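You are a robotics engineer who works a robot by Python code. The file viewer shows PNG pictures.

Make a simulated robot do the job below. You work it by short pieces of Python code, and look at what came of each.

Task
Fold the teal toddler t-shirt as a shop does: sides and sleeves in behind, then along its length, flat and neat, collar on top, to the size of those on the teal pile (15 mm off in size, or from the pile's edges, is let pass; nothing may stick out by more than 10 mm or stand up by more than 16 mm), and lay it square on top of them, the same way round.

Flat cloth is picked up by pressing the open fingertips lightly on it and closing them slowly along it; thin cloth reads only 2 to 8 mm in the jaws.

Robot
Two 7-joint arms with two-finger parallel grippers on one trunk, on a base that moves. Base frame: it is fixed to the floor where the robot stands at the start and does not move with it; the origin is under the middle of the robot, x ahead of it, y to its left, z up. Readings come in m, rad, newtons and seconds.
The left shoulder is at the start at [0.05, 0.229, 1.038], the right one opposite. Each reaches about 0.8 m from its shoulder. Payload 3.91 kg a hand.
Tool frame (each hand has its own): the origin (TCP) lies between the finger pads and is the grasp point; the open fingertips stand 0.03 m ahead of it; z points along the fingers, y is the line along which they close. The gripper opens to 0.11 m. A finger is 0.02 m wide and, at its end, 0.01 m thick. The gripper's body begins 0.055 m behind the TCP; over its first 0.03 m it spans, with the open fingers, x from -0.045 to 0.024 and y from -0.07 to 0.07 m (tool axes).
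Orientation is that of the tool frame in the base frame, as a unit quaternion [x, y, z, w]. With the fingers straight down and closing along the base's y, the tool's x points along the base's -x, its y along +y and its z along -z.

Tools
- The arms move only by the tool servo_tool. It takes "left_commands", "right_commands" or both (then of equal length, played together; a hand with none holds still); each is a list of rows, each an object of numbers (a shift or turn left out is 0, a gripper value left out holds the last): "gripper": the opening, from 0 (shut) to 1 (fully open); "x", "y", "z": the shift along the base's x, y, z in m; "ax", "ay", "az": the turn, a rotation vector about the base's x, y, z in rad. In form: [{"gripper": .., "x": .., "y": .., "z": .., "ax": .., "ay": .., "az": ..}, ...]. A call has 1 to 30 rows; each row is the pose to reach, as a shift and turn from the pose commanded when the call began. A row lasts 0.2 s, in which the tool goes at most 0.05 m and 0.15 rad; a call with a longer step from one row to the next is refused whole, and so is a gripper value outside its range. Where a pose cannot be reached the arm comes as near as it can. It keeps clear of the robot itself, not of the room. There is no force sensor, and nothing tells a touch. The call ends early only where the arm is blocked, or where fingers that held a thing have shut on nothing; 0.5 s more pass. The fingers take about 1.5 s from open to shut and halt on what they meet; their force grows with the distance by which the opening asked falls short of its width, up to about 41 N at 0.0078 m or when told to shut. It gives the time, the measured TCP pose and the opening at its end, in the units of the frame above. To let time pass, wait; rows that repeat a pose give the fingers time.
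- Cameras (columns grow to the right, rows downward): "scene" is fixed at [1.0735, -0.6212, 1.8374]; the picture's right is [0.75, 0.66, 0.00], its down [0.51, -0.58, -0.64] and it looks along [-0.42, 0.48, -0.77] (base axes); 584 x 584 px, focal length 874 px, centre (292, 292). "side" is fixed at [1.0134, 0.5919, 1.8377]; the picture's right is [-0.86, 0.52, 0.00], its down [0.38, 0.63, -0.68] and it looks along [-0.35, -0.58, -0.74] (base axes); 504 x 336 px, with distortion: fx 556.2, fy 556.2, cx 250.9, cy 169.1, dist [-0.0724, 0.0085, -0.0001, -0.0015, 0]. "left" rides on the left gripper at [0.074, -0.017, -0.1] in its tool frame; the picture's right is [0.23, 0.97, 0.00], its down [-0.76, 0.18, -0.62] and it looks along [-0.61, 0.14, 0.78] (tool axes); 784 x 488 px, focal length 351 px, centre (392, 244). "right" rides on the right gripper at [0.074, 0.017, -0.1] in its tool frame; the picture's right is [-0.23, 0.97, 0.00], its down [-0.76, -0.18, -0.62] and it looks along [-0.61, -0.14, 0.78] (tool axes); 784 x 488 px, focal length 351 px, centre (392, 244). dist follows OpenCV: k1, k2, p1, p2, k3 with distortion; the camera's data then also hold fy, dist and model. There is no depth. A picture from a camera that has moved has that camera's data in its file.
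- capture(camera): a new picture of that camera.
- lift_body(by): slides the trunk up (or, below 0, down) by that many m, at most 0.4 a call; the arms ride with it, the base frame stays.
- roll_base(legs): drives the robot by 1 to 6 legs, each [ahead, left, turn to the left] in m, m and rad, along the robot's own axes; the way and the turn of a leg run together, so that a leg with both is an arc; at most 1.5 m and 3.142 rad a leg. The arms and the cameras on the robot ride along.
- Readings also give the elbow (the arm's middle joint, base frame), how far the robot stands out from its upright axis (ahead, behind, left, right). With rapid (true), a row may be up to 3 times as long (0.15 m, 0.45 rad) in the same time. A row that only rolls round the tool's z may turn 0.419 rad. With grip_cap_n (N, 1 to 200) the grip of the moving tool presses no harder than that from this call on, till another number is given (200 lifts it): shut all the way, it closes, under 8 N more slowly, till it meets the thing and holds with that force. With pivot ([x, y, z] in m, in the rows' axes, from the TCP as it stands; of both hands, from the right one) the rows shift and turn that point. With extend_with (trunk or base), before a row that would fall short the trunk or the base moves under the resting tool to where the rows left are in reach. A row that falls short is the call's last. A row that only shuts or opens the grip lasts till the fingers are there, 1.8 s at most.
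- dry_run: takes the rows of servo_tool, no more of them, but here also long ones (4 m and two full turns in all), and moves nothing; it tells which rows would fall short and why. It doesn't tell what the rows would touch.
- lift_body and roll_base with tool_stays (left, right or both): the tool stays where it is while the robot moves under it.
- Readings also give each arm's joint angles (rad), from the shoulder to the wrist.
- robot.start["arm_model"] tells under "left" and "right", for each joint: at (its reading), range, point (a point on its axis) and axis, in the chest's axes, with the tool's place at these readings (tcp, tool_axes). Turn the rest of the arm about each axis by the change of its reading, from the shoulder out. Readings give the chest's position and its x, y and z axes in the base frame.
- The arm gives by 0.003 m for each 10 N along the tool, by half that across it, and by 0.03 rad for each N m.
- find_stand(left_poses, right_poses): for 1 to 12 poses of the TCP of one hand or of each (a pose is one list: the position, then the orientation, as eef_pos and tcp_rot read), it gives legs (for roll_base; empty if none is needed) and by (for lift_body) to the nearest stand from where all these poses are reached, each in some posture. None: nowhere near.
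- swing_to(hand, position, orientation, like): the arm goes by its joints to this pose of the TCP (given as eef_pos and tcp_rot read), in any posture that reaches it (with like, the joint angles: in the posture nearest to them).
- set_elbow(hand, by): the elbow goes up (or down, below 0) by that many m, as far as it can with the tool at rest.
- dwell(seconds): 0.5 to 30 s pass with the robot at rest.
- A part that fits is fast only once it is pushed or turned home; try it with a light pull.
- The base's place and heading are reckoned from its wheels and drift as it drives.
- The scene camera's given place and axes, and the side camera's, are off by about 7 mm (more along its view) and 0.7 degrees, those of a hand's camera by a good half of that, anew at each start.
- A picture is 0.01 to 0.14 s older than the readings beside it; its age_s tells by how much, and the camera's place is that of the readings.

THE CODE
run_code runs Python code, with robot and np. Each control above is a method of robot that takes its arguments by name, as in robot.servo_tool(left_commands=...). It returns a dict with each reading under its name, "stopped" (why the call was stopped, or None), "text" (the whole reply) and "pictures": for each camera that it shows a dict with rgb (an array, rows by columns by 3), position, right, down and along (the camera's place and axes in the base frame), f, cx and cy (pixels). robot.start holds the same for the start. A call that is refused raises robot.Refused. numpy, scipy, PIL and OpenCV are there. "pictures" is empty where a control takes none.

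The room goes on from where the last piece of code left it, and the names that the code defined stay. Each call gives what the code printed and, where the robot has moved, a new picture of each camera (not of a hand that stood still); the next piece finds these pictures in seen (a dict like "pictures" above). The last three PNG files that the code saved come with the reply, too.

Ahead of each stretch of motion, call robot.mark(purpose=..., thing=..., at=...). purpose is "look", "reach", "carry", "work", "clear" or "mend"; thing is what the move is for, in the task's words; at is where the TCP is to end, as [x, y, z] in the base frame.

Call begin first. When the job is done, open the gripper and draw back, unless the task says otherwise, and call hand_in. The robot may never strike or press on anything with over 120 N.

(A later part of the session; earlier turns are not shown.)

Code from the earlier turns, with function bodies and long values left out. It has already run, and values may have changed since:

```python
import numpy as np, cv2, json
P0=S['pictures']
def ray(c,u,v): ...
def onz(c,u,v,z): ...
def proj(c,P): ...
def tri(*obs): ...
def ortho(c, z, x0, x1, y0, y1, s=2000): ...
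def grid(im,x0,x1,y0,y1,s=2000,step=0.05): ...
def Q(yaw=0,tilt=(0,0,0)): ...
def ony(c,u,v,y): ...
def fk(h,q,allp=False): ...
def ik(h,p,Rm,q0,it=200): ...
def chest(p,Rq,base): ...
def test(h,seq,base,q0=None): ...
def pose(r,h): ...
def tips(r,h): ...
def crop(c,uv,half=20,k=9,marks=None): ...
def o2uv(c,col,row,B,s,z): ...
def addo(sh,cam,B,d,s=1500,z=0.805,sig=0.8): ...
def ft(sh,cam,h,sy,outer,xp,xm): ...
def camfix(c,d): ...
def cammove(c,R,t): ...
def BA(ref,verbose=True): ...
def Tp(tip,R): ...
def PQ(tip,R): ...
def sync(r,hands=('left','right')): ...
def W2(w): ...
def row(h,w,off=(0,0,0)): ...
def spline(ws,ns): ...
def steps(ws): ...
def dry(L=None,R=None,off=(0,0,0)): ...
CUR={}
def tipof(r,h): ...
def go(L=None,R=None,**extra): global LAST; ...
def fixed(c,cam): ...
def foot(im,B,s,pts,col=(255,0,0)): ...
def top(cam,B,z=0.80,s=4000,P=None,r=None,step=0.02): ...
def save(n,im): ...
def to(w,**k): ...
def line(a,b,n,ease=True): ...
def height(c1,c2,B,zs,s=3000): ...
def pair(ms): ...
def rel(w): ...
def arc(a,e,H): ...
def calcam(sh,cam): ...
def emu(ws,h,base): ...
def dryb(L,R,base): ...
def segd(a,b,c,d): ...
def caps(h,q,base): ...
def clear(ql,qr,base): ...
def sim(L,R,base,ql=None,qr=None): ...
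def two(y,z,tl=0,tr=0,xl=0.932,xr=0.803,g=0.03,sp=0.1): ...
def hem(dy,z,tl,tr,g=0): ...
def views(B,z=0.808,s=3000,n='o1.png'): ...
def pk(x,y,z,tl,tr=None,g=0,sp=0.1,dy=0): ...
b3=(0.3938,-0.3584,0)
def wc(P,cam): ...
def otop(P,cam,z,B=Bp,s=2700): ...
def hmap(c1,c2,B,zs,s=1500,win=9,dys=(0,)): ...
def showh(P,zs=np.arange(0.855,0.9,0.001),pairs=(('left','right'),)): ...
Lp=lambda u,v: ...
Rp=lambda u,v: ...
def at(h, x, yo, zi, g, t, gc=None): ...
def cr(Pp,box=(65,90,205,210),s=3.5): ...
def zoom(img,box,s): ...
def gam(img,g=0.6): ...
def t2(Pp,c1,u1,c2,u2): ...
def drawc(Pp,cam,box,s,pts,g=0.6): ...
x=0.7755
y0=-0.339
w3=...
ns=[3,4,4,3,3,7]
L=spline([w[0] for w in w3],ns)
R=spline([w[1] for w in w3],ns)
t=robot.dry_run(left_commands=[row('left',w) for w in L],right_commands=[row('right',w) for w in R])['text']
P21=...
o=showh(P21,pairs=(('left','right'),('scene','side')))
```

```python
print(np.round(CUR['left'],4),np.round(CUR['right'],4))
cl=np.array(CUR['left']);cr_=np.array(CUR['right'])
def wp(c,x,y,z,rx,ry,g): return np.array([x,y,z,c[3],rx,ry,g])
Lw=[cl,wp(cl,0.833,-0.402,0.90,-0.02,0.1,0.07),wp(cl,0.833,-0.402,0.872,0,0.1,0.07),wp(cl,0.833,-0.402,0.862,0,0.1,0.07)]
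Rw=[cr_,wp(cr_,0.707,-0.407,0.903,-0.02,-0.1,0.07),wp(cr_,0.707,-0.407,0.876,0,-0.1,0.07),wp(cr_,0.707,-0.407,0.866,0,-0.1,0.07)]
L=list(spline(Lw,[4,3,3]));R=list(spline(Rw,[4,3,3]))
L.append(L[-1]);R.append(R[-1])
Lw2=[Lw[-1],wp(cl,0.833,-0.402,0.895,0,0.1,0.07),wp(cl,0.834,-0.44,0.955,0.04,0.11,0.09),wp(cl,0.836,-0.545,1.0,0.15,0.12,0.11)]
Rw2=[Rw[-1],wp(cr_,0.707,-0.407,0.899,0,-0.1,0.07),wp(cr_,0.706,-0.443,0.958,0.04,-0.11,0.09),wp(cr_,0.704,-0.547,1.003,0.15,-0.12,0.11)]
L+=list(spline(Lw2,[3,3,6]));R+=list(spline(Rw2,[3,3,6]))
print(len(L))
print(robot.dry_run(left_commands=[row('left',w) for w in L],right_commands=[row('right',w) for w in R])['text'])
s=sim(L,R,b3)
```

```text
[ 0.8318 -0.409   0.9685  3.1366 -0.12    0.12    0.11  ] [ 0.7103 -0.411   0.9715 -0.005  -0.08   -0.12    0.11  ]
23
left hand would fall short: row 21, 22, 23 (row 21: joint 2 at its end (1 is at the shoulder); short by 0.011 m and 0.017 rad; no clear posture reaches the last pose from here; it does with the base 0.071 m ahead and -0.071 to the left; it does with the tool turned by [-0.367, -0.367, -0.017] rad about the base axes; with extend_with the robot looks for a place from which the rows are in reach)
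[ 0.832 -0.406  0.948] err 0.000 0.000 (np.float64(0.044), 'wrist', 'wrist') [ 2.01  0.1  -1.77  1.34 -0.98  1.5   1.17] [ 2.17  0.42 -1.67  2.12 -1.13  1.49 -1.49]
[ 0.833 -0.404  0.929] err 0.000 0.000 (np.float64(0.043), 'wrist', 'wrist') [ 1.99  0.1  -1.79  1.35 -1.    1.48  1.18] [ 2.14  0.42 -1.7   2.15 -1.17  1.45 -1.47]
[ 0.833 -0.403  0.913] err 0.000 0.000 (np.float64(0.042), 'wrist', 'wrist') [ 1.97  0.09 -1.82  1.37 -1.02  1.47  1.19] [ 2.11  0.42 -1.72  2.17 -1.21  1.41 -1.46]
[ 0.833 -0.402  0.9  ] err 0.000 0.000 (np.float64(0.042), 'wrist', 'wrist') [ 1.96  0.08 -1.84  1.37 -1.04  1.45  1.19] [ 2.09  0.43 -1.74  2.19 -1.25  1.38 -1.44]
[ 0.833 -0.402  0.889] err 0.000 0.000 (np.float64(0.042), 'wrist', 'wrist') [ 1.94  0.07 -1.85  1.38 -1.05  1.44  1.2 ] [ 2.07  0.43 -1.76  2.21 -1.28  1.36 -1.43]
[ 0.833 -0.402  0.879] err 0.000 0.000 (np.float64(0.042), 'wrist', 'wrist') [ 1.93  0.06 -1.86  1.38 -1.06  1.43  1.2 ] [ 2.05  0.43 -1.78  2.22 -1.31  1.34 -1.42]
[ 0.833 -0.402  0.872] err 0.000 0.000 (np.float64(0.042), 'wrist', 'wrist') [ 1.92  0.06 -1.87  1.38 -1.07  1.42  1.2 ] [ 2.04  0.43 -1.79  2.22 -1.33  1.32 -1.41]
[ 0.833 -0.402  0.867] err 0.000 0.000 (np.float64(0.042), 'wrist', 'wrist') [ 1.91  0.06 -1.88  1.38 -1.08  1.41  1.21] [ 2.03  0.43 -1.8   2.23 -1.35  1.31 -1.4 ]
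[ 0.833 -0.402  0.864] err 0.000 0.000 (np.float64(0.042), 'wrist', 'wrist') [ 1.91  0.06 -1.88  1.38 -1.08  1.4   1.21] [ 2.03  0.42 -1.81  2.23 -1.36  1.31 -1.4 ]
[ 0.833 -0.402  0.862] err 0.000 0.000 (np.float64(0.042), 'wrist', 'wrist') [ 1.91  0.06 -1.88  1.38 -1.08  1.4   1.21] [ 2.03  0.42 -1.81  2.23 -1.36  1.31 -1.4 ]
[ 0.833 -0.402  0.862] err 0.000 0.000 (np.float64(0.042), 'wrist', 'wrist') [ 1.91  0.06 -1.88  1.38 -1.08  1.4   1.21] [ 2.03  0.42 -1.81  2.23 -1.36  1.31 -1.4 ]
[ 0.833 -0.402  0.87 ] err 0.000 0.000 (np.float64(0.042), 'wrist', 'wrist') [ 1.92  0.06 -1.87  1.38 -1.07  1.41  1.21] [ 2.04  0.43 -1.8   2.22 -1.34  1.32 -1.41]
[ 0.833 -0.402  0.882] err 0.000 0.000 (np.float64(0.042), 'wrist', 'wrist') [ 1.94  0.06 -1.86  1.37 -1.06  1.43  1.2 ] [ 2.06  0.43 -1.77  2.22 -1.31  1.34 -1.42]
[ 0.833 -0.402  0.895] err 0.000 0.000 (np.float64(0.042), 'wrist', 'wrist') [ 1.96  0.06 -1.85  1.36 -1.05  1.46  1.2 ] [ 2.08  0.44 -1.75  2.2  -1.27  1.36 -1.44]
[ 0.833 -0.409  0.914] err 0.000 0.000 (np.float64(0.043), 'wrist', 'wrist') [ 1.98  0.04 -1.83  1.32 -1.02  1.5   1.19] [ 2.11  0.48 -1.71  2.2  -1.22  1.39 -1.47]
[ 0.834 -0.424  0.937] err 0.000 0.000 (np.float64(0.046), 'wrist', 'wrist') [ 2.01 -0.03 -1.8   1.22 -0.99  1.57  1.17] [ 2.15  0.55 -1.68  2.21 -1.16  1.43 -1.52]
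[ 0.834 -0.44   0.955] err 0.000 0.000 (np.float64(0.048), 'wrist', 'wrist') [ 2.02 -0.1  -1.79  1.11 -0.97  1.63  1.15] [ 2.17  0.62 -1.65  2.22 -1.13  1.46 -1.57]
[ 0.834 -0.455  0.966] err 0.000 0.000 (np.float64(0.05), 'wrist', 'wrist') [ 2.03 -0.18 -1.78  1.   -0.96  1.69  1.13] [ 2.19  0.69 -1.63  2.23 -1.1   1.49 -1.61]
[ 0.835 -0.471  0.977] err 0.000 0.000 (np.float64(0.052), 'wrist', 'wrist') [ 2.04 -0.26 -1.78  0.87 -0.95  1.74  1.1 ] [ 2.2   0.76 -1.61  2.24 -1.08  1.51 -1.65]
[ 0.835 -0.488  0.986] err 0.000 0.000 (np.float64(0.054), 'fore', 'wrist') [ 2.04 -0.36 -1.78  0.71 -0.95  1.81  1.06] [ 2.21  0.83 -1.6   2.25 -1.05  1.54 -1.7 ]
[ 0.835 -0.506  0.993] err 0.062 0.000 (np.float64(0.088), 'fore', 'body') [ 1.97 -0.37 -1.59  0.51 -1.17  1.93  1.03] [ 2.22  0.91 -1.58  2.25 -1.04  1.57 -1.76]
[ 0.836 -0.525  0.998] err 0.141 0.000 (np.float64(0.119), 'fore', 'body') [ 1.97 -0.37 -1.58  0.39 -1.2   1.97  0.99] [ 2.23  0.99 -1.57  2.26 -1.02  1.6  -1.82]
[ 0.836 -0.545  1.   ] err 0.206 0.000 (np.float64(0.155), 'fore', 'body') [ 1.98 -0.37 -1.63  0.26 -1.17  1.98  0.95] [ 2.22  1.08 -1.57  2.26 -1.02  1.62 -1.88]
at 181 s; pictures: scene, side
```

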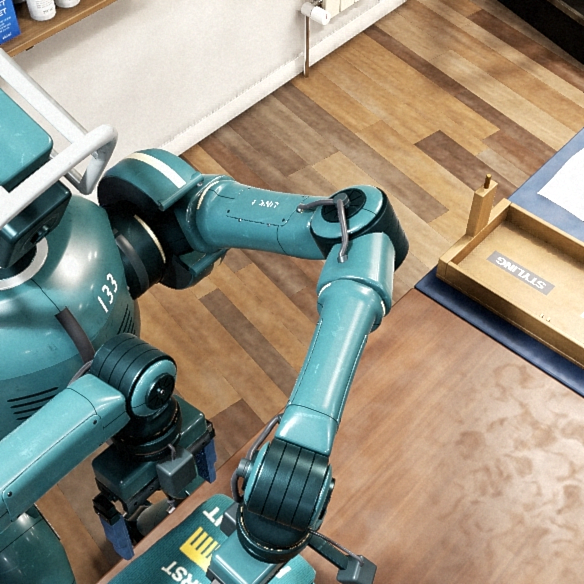

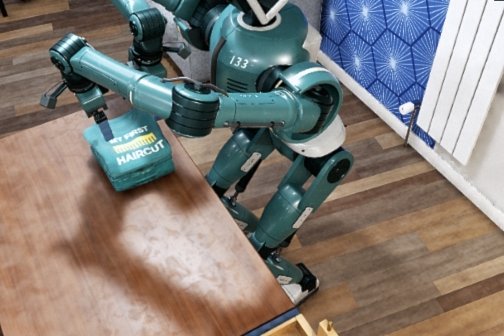

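```python
La=list(spline(Lw,[4,3,3]));Ra=list(spline(Rw,[4,3,3]))
Lw2=[Lw[-1],wp(cl,0.833,-0.402,0.895,0,0.1,0.07),wp(cl,0.836,-0.40,0.955,-0.03,0.11,0.09),wp(cl,0.845,-0.385,1.0,-0.1,0.12,0.11)]
Rw2=[Rw[-1],wp(cr_,0.707,-0.407,0.899,0,-0.1,0.07),wp(cr_,0.706,-0.45,0.958,0.06,-0.11,0.09),wp(cr_,0.70,-0.575,0.99,0.35,-0.12,0.11)]
Lb=list(spline(Lw2,[3,3,6]));Rb=list(spline(Rw2,[3,3,6]))
t=robot.dry_run(left_commands=[row('left',w) for w in La+Lb],right_commands=[row('right',w) for w in Ra+Rb])['text'];print(t)
s=sim(La+Lb,Ra+Rb,b3)
if 'every row' in t:
    robot.mark(purpose="work",thing="teal toddler t-shirt",at=[0.77,-0.404,0.894])
    r=go(La,Ra)
    robot.mark(purpose="clear",thing="teal toddler t-shirt",at=[0.70,-0.585,1.02])
    r=go(Lb,Rb)
    P22={c:robot.capture(camera=c)['pictures'][c] for c in ['scene','side','left','right']}
    save('a.png',np.hstack([otop(P22,'left',0.88),otop(P22,'right',0.88)]))
    save('b.png',np.hstack([otop(P22,'scene',0.877),otop(P22,'side',0.877)]))
    showh(P22,pairs=(('left','right'),('scene','side')))
```

```text
every row is in reach
[ 0.832 -0.406  0.948] err 0.000 0.000 (np.float64(0.044), 'wrist', 'wrist') [ 2.01  0.1  -1.77  1.34 -0.98  1.5   1.17] [ 2.17  0.42 -1.67  2.12 -1.13  1.49 -1.49]
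[ 0.833 -0.404  0.929] err 0.000 0.000 (np.float64(0.043), 'wrist', 'wrist') [ 1.99  0.1  -1.79  1.35 -1.    1.48  1.18] [ 2.14  0.42 -1.7   2.15 -1.17  1.45 -1.47]
[ 0.833 -0.403  0.913] err 0.000 0.000 (np.float64(0.042), 'wrist', 'wrist') [ 1.97  0.09 -1.82  1.37 -1.02  1.47  1.19] [ 2.11  0.42 -1.72  2.17 -1.21  1.41 -1.46]
[ 0.833 -0.402  0.9  ] err 0.000 0.000 (np.float64(0.042), 'wrist', 'wrist') [ 1.96  0.08 -1.84  1.37 -1.04  1.45  1.19] [ 2.09  0.43 -1.74  2.19 -1.25  1.38 -1.44]
[ 0.833 -0.402  0.889] err 0.000 0.000 (np.float64(0.042), 'wrist', 'wrist') [ 1.94  0.07 -1.85  1.38 -1.05  1.44  1.2 ] [ 2.07  0.43 -1.76  2.21 -1.28  1.36 -1.43]
[ 0.833 -0.402  0.879] err 0.000 0.000 (np.float64(0.042), 'wrist', 'wrist') [ 1.93  0.06 -1.86  1.38 -1.06  1.43  1.2 ] [ 2.05  0.43 -1.78  2.22 -1.31  1.34 -1.42]
[ 0.833 -0.402  0.872] err 0.000 0.000 (np.float64(0.042), 'wrist', 'wrist') [ 1.92  0.06 -1.87  1.38 -1.07  1.42  1.2 ] [ 2.04  0.43 -1.79  2.22 -1.33  1.32 -1.41]
[ 0.833 -0.402  0.867] err 0.000 0.000 (np.float64(0.042), 'wrist', 'wrist') [ 1.91  0.06 -1.88  1.38 -1.08  1.41  1.21] [ 2.03  0.43 -1.8   2.23 -1.35  1.31 -1.4 ]
[ 0.833 -0.402  0.864] err 0.000 0.000 (np.float64(0.042), 'wrist', 'wrist') [ 1.91  0.06 -1.88  1.38 -1.08  1.4   1.21] [ 2.03  0.42 -1.81  2.23 -1.36  1.31 -1.4 ]
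[ 0.833 -0.402  0.862] err 0.000 0.000 (np.float64(0.042), 'wrist', 'wrist') [ 1.91  0.06 -1.88  1.38 -1.08  1.4   1.21] [ 2.03  0.42 -1.81  2.23 -1.36  1.31 -1.4 ]
[ 0.833 -0.402  0.87 ] err 0.000 0.000 (np.float64(0.042), 'wrist', 'wrist') [ 1.92  0.06 -1.87  1.38 -1.07  1.41  1.21] [ 2.04  0.43 -1.8   2.22 -1.34  1.32 -1.41]
[ 0.833 -0.402  0.882] err 0.000 0.000 (np.float64(0.042), 'wrist', 'wrist') [ 1.94  0.06 -1.86  1.37 -1.06  1.43  1.2 ] [ 2.06  0.43 -1.77  2.22 -1.31  1.34 -1.42]
[ 0.833 -0.402  0.895] err 0.000 0.000 (np.float64(0.042), 'wrist', 'wrist') [ 1.96  0.06 -1.85  1.36 -1.05  1.46  1.2 ] [ 2.08  0.44 -1.75  2.2  -1.27  1.36 -1.44]
[ 0.834 -0.402  0.914] err 0.000 0.000 (np.float64(0.043), 'wrist', 'wrist') [ 1.98  0.07 -1.83  1.34 -1.02  1.49  1.19] [ 2.11  0.48 -1.71  2.2  -1.22  1.39 -1.47]
[ 0.835 -0.401  0.937] err 0.000 0.000 (np.float64(0.051), 'wrist', 'wrist') [ 2.01  0.07 -1.8   1.32 -0.99  1.53  1.17] [ 2.15  0.57 -1.67  2.22 -1.16  1.43 -1.53]
[ 0.836 -0.4    0.955] err 0.000 0.000 (np.float64(0.06), 'body', 'body') [ 2.03  0.08 -1.78  1.29 -0.97  1.56  1.15] [ 2.17  0.66 -1.65  2.24 -1.13  1.45 -1.58]
[ 0.837 -0.399  0.966] err 0.000 0.000 (np.float64(0.062), 'body', 'body') [ 2.04  0.08 -1.77  1.28 -0.96  1.58  1.14] [ 2.18  0.75 -1.63  2.26 -1.11  1.47 -1.64]
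[ 0.839 -0.397  0.977] err 0.000 0.000 (np.float64(0.068), 'body', 'body') [ 2.05  0.09 -1.75  1.26 -0.95  1.6   1.13] [ 2.18  0.86 -1.61  2.28 -1.09  1.48 -1.7 ]
[ 0.84  -0.395  0.986] err 0.000 0.000 (np.float64(0.08), 'body', 'body') [ 2.06  0.1  -1.74  1.25 -0.94  1.61  1.12] [ 2.18  0.97 -1.59  2.3  -1.07  1.5  -1.77]
[ 0.842 -0.392  0.993] err 0.000 0.000 (np.float64(0.097), 'body', 'body') [ 2.07  0.11 -1.74  1.24 -0.93  1.62  1.11] [ 2.18  1.09 -1.58  2.31 -1.04  1.51 -1.86]
[ 0.843 -0.389  0.998] err 0.000 0.000 (np.float64(0.12), 'body', 'body') [ 2.07  0.12 -1.73  1.24 -0.93  1.62  1.1 ] [ 2.17  1.21 -1.56  2.31 -1.02  1.52 -1.96]
[ 0.845 -0.385  1.   ] err 0.000 0.000 (np.float64(0.148), 'body', 'body') [ 2.07  0.14 -1.73  1.25 -0.93  1.62  1.1 ] [ 2.15  1.34 -1.56  2.3  -0.99  1.54 -2.08]
left tip [ 0.8327 -0.403   0.8651] err mm [-0.4 -1.1  3.1] rot [ 0.004 -0.002 -0.001] w 0.07 q [1.904, 0.058, -1.874, 1.381, -1.089, 1.408, 1.21] elbow [0.7389, -0.1311, 1.136]
right tip [ 0.7071 -0.4075  0.8685] err mm [-0.  -0.3  2.4] rot [-0.006 -0.002  0.001] w 0.07 q [2.021, 0.421, -1.805, 2.225, -1.363, 1.318, -1.398] elbow [0.7081, -0.697, 1.1618]
t 183.1 chest [0.3934, -0.359, 1.04]
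left tip [ 0.8449 -0.3854  0.9999] err mm [-0.1 -0.5 -0.1] rot [ 0.004  0.    -0.003] w 0.1086 q [2.054, 0.138, -1.709, 1.248, -0.946, 1.627, 1.101] elbow [0.7189, -0.107, 1.181]
right tip [ 0.7001 -0.5757  0.9903] err mm [ 0.1 -0.8  0.2] rot [ 0.003 -0.002  0.003] w 0.1085 q [2.112, 1.346, -1.515, 2.304, -1.0, 1.541, -2.08] elbow [0.5189, -0.886, 1.0869]
t 186.1 chest [0.3941, -0.3589, 1.0399]
left right 
  x\y   330  345  360  375  390  405  420  435  450  465  480  495  510
0.840     .    .    .    .    .    .    .    .    .  882    .  876  878
0.825     .  879    .    .    .    .    .    .    .    .    .    .  879
0.810     .  880    .    .  861    .    .  880  880    .    .  866    .
0.795     .  880  881    .    .    .    .  877  878    .  865    .  874
0.780     .  878  880  880    .  873  876  876  876    .  874  874  873
0.765     .  877  879  879    .  877  876  876  875    .    .  873  870
0.750   877  877  878  880    .  880  880  880  880  876  875  870  870
0.735   877  877  877  877  883  878  880  880  880  878  876    .  871
0.720     .  878  877    .  877  878  878  878  878    .  879    .    .
0.705     .  879    .    .    .  878  878  878    .    .  881  881    .
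0.690     .    .    .    .  863    .    .    .    .    .    .    .    .
scene side 
  x\y   330  345  360  375  390  405  420  435  450  465  480  495  510
0.840     .    .    .    .    .    .    .    .    .    .    .    .    .
0.825     .  877  876    .    .    .    .    .    .    .    .    .    .
0.810     .    .    .    .    .    .    .    .    .    .    .    .    .
0.795     .    .    .    .    .    .    .    .    .    .    .    .    .
0.780   873    .    .    .    .    .  896    .    .    .    .    .    .
0.765     .    .    .  878    .    .    .    .    .    .    .    .    .
0.750     .    .    .  877  877  878    .    .    .    .    .    .    .
0.735   873  874  875  875  875  876  877  877    .    .    .    .    .
0.720   874  874  875  875  874  874  875  876    .    .    .    .    .
0.705     .  877  877  877  874  874  875  875    .    .    .    .    .
0.690     .    .    .    .  874    .    .  887    .    .    .    .    .
at 186 s; pictures: scene, right, left, side, a.png, b.png
```

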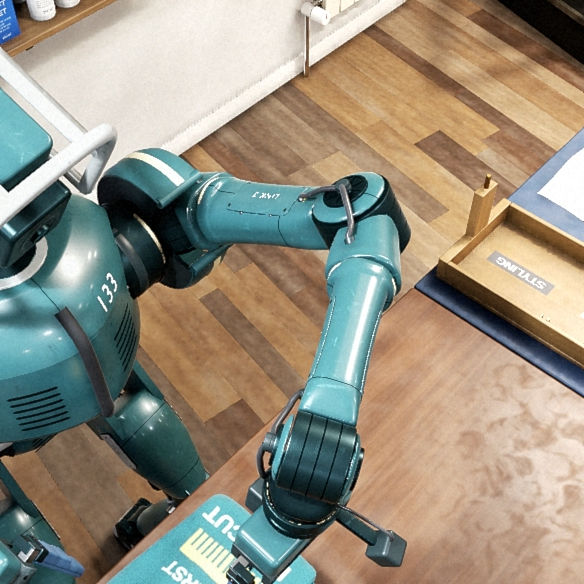

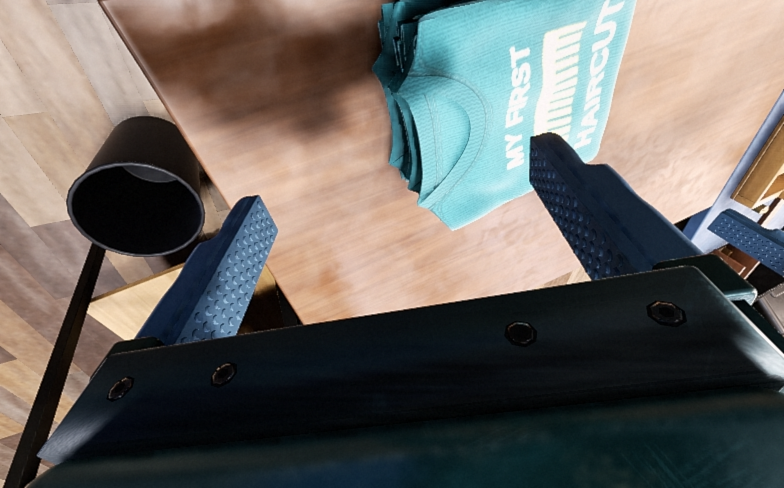

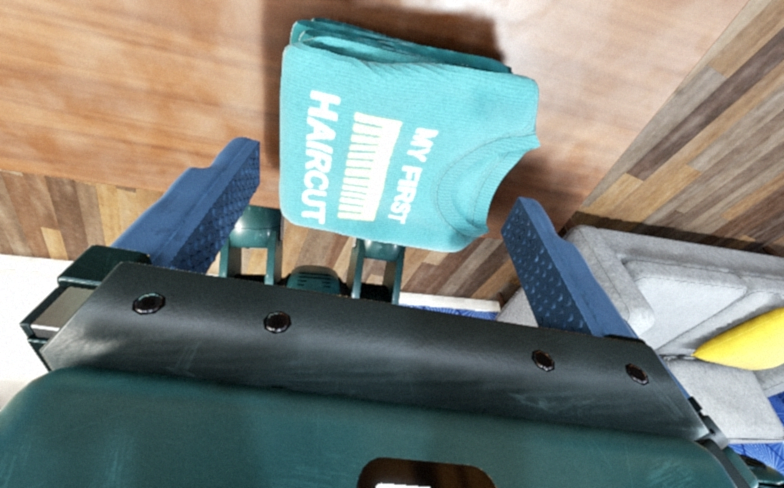

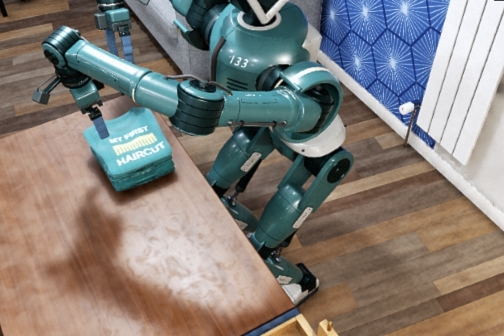

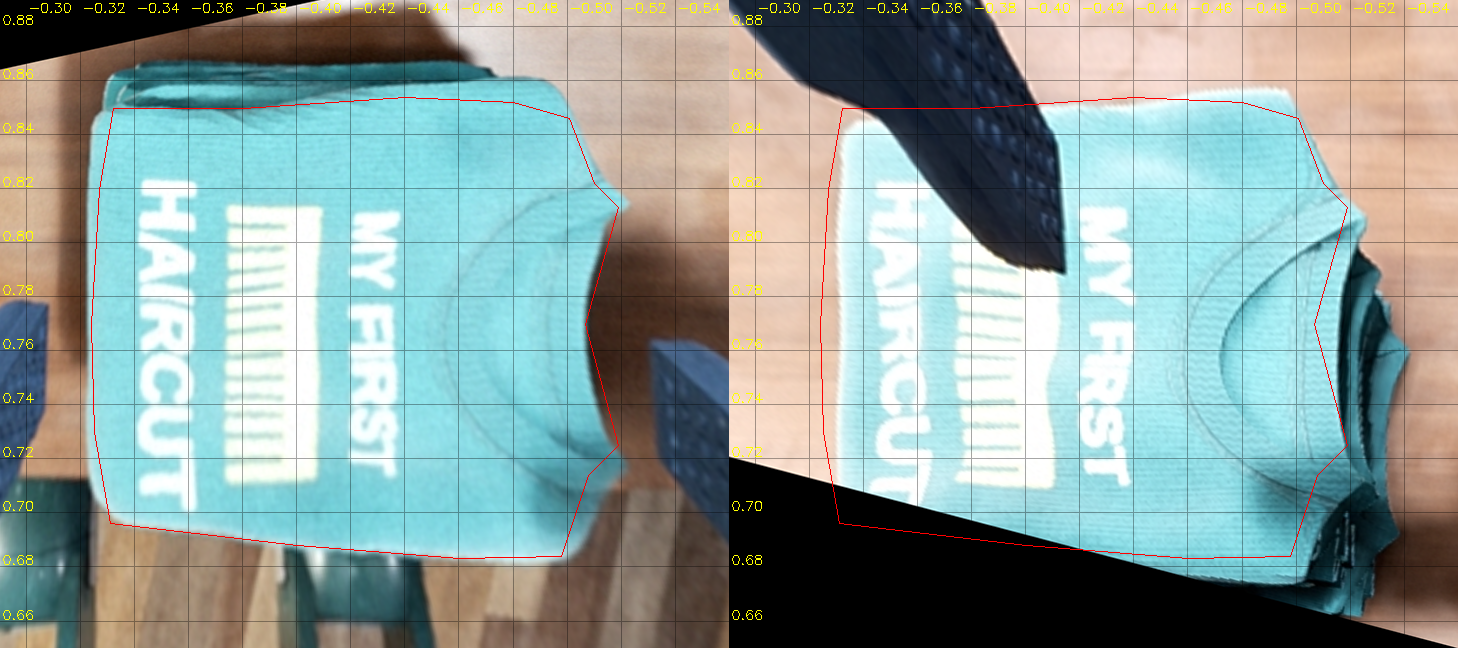

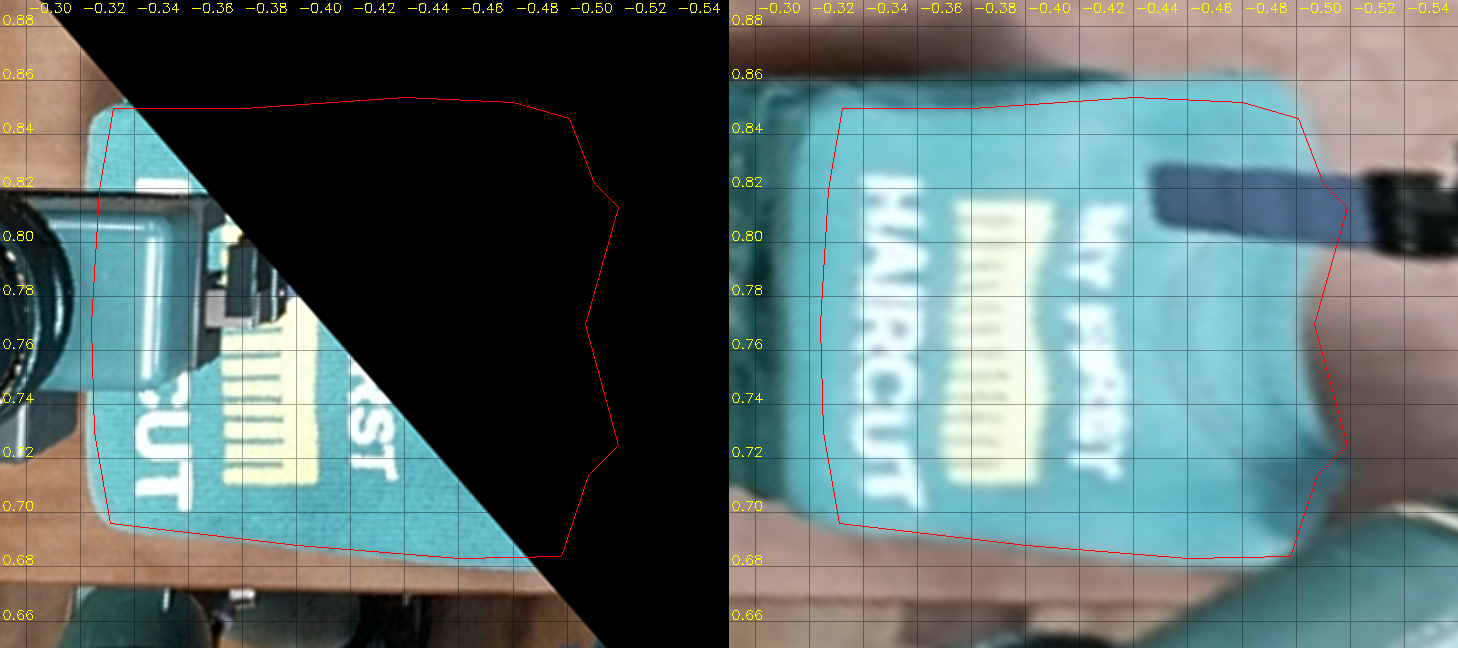

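```python
save('a.png',zoom(gam(P22['right']['rgb'],0.6),(360,0,520,240),5))
save('b.png',zoom(gam(P22['left']['rgb'],1.1),(265,5,555,260),4))
save('c.png',np.hstack([cr(P0,s=5),cr(P22,s=5)]))
```

```text
at 186 s; pictures: a.png, b.png, c.png
```

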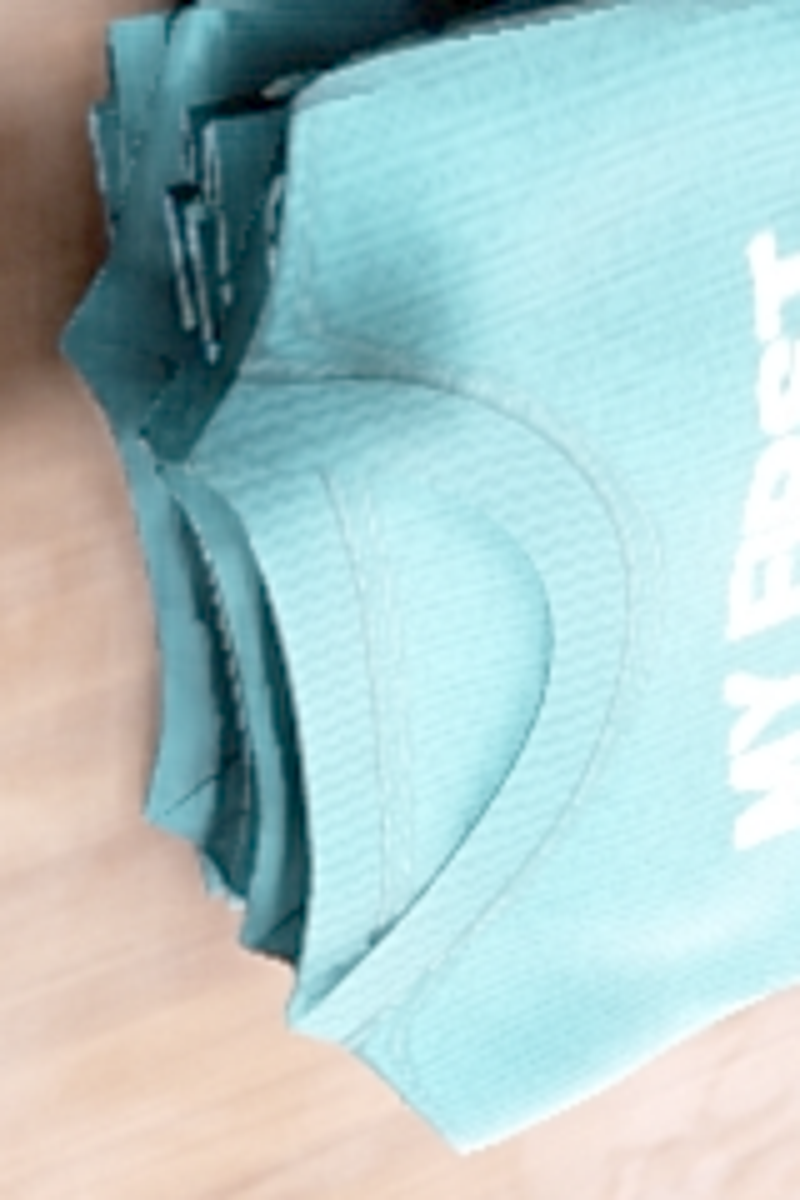

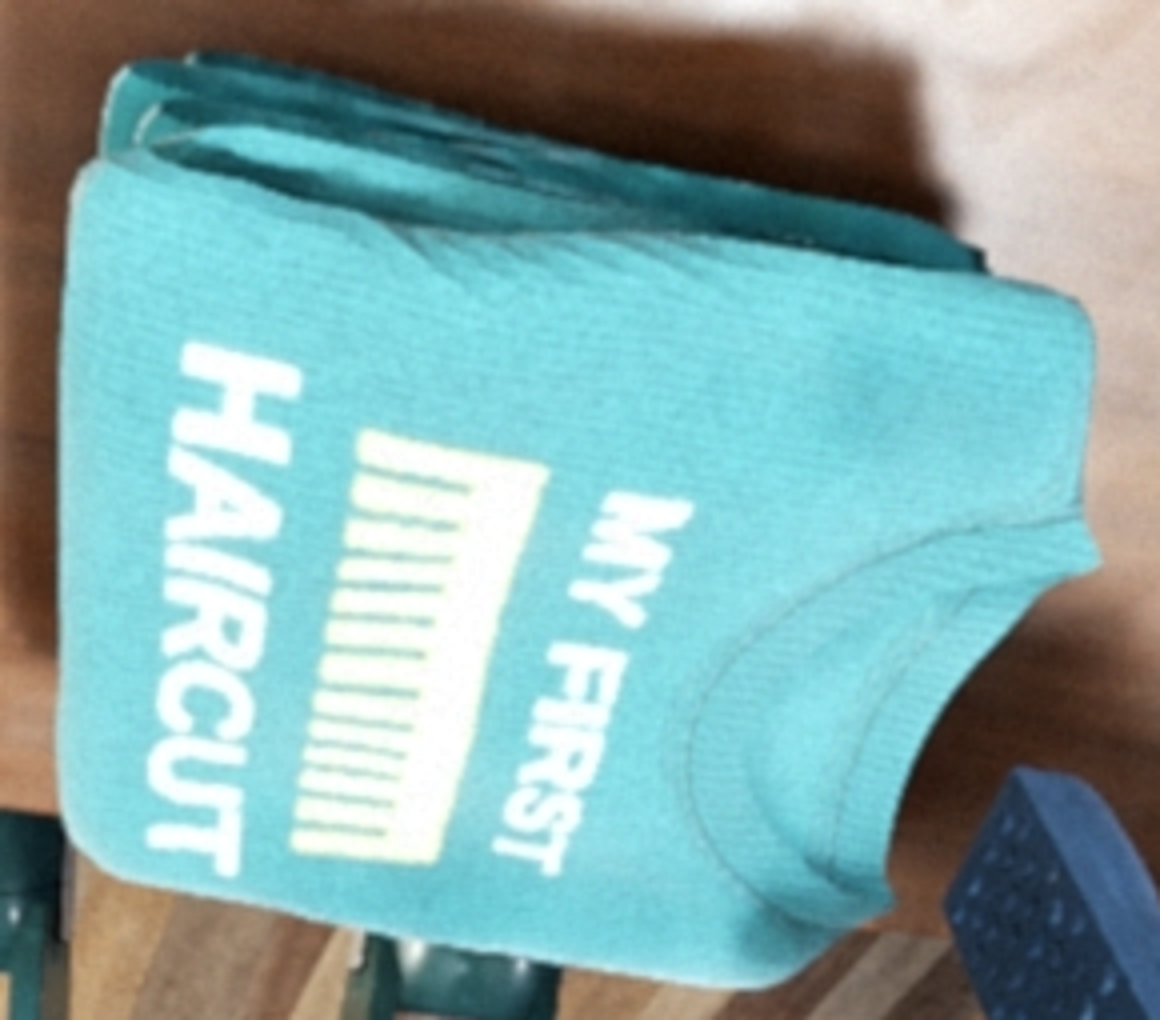

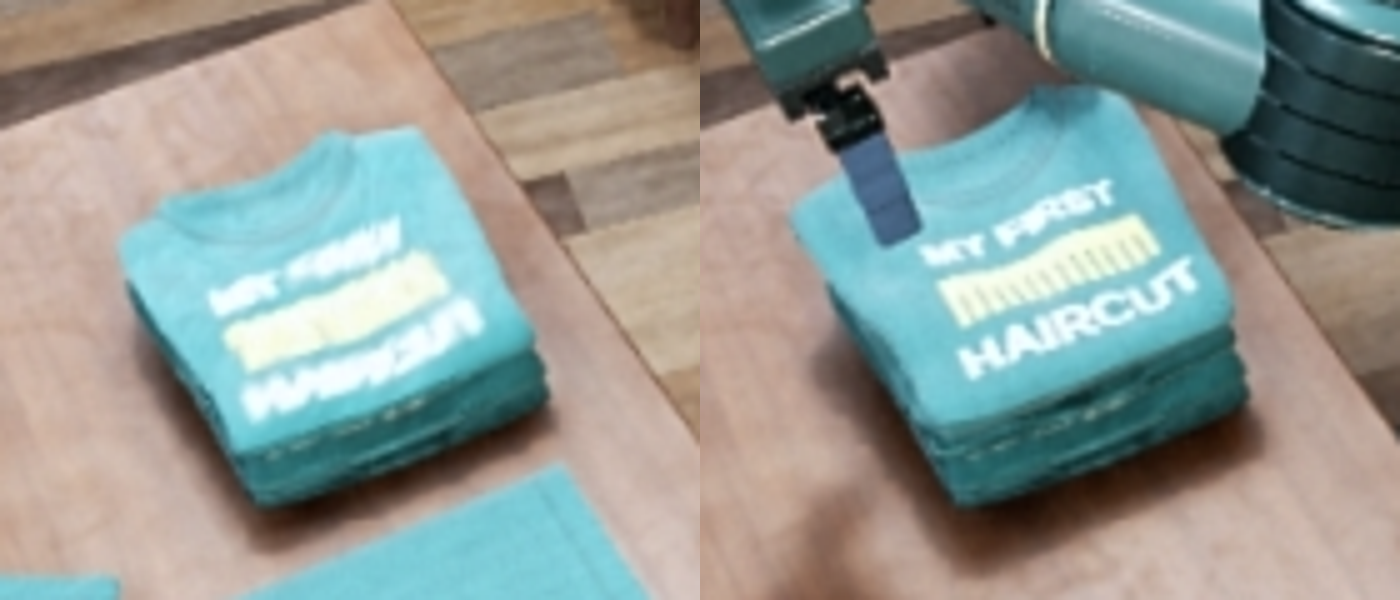

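Request:
hand_in()

```text
Handed in.
```

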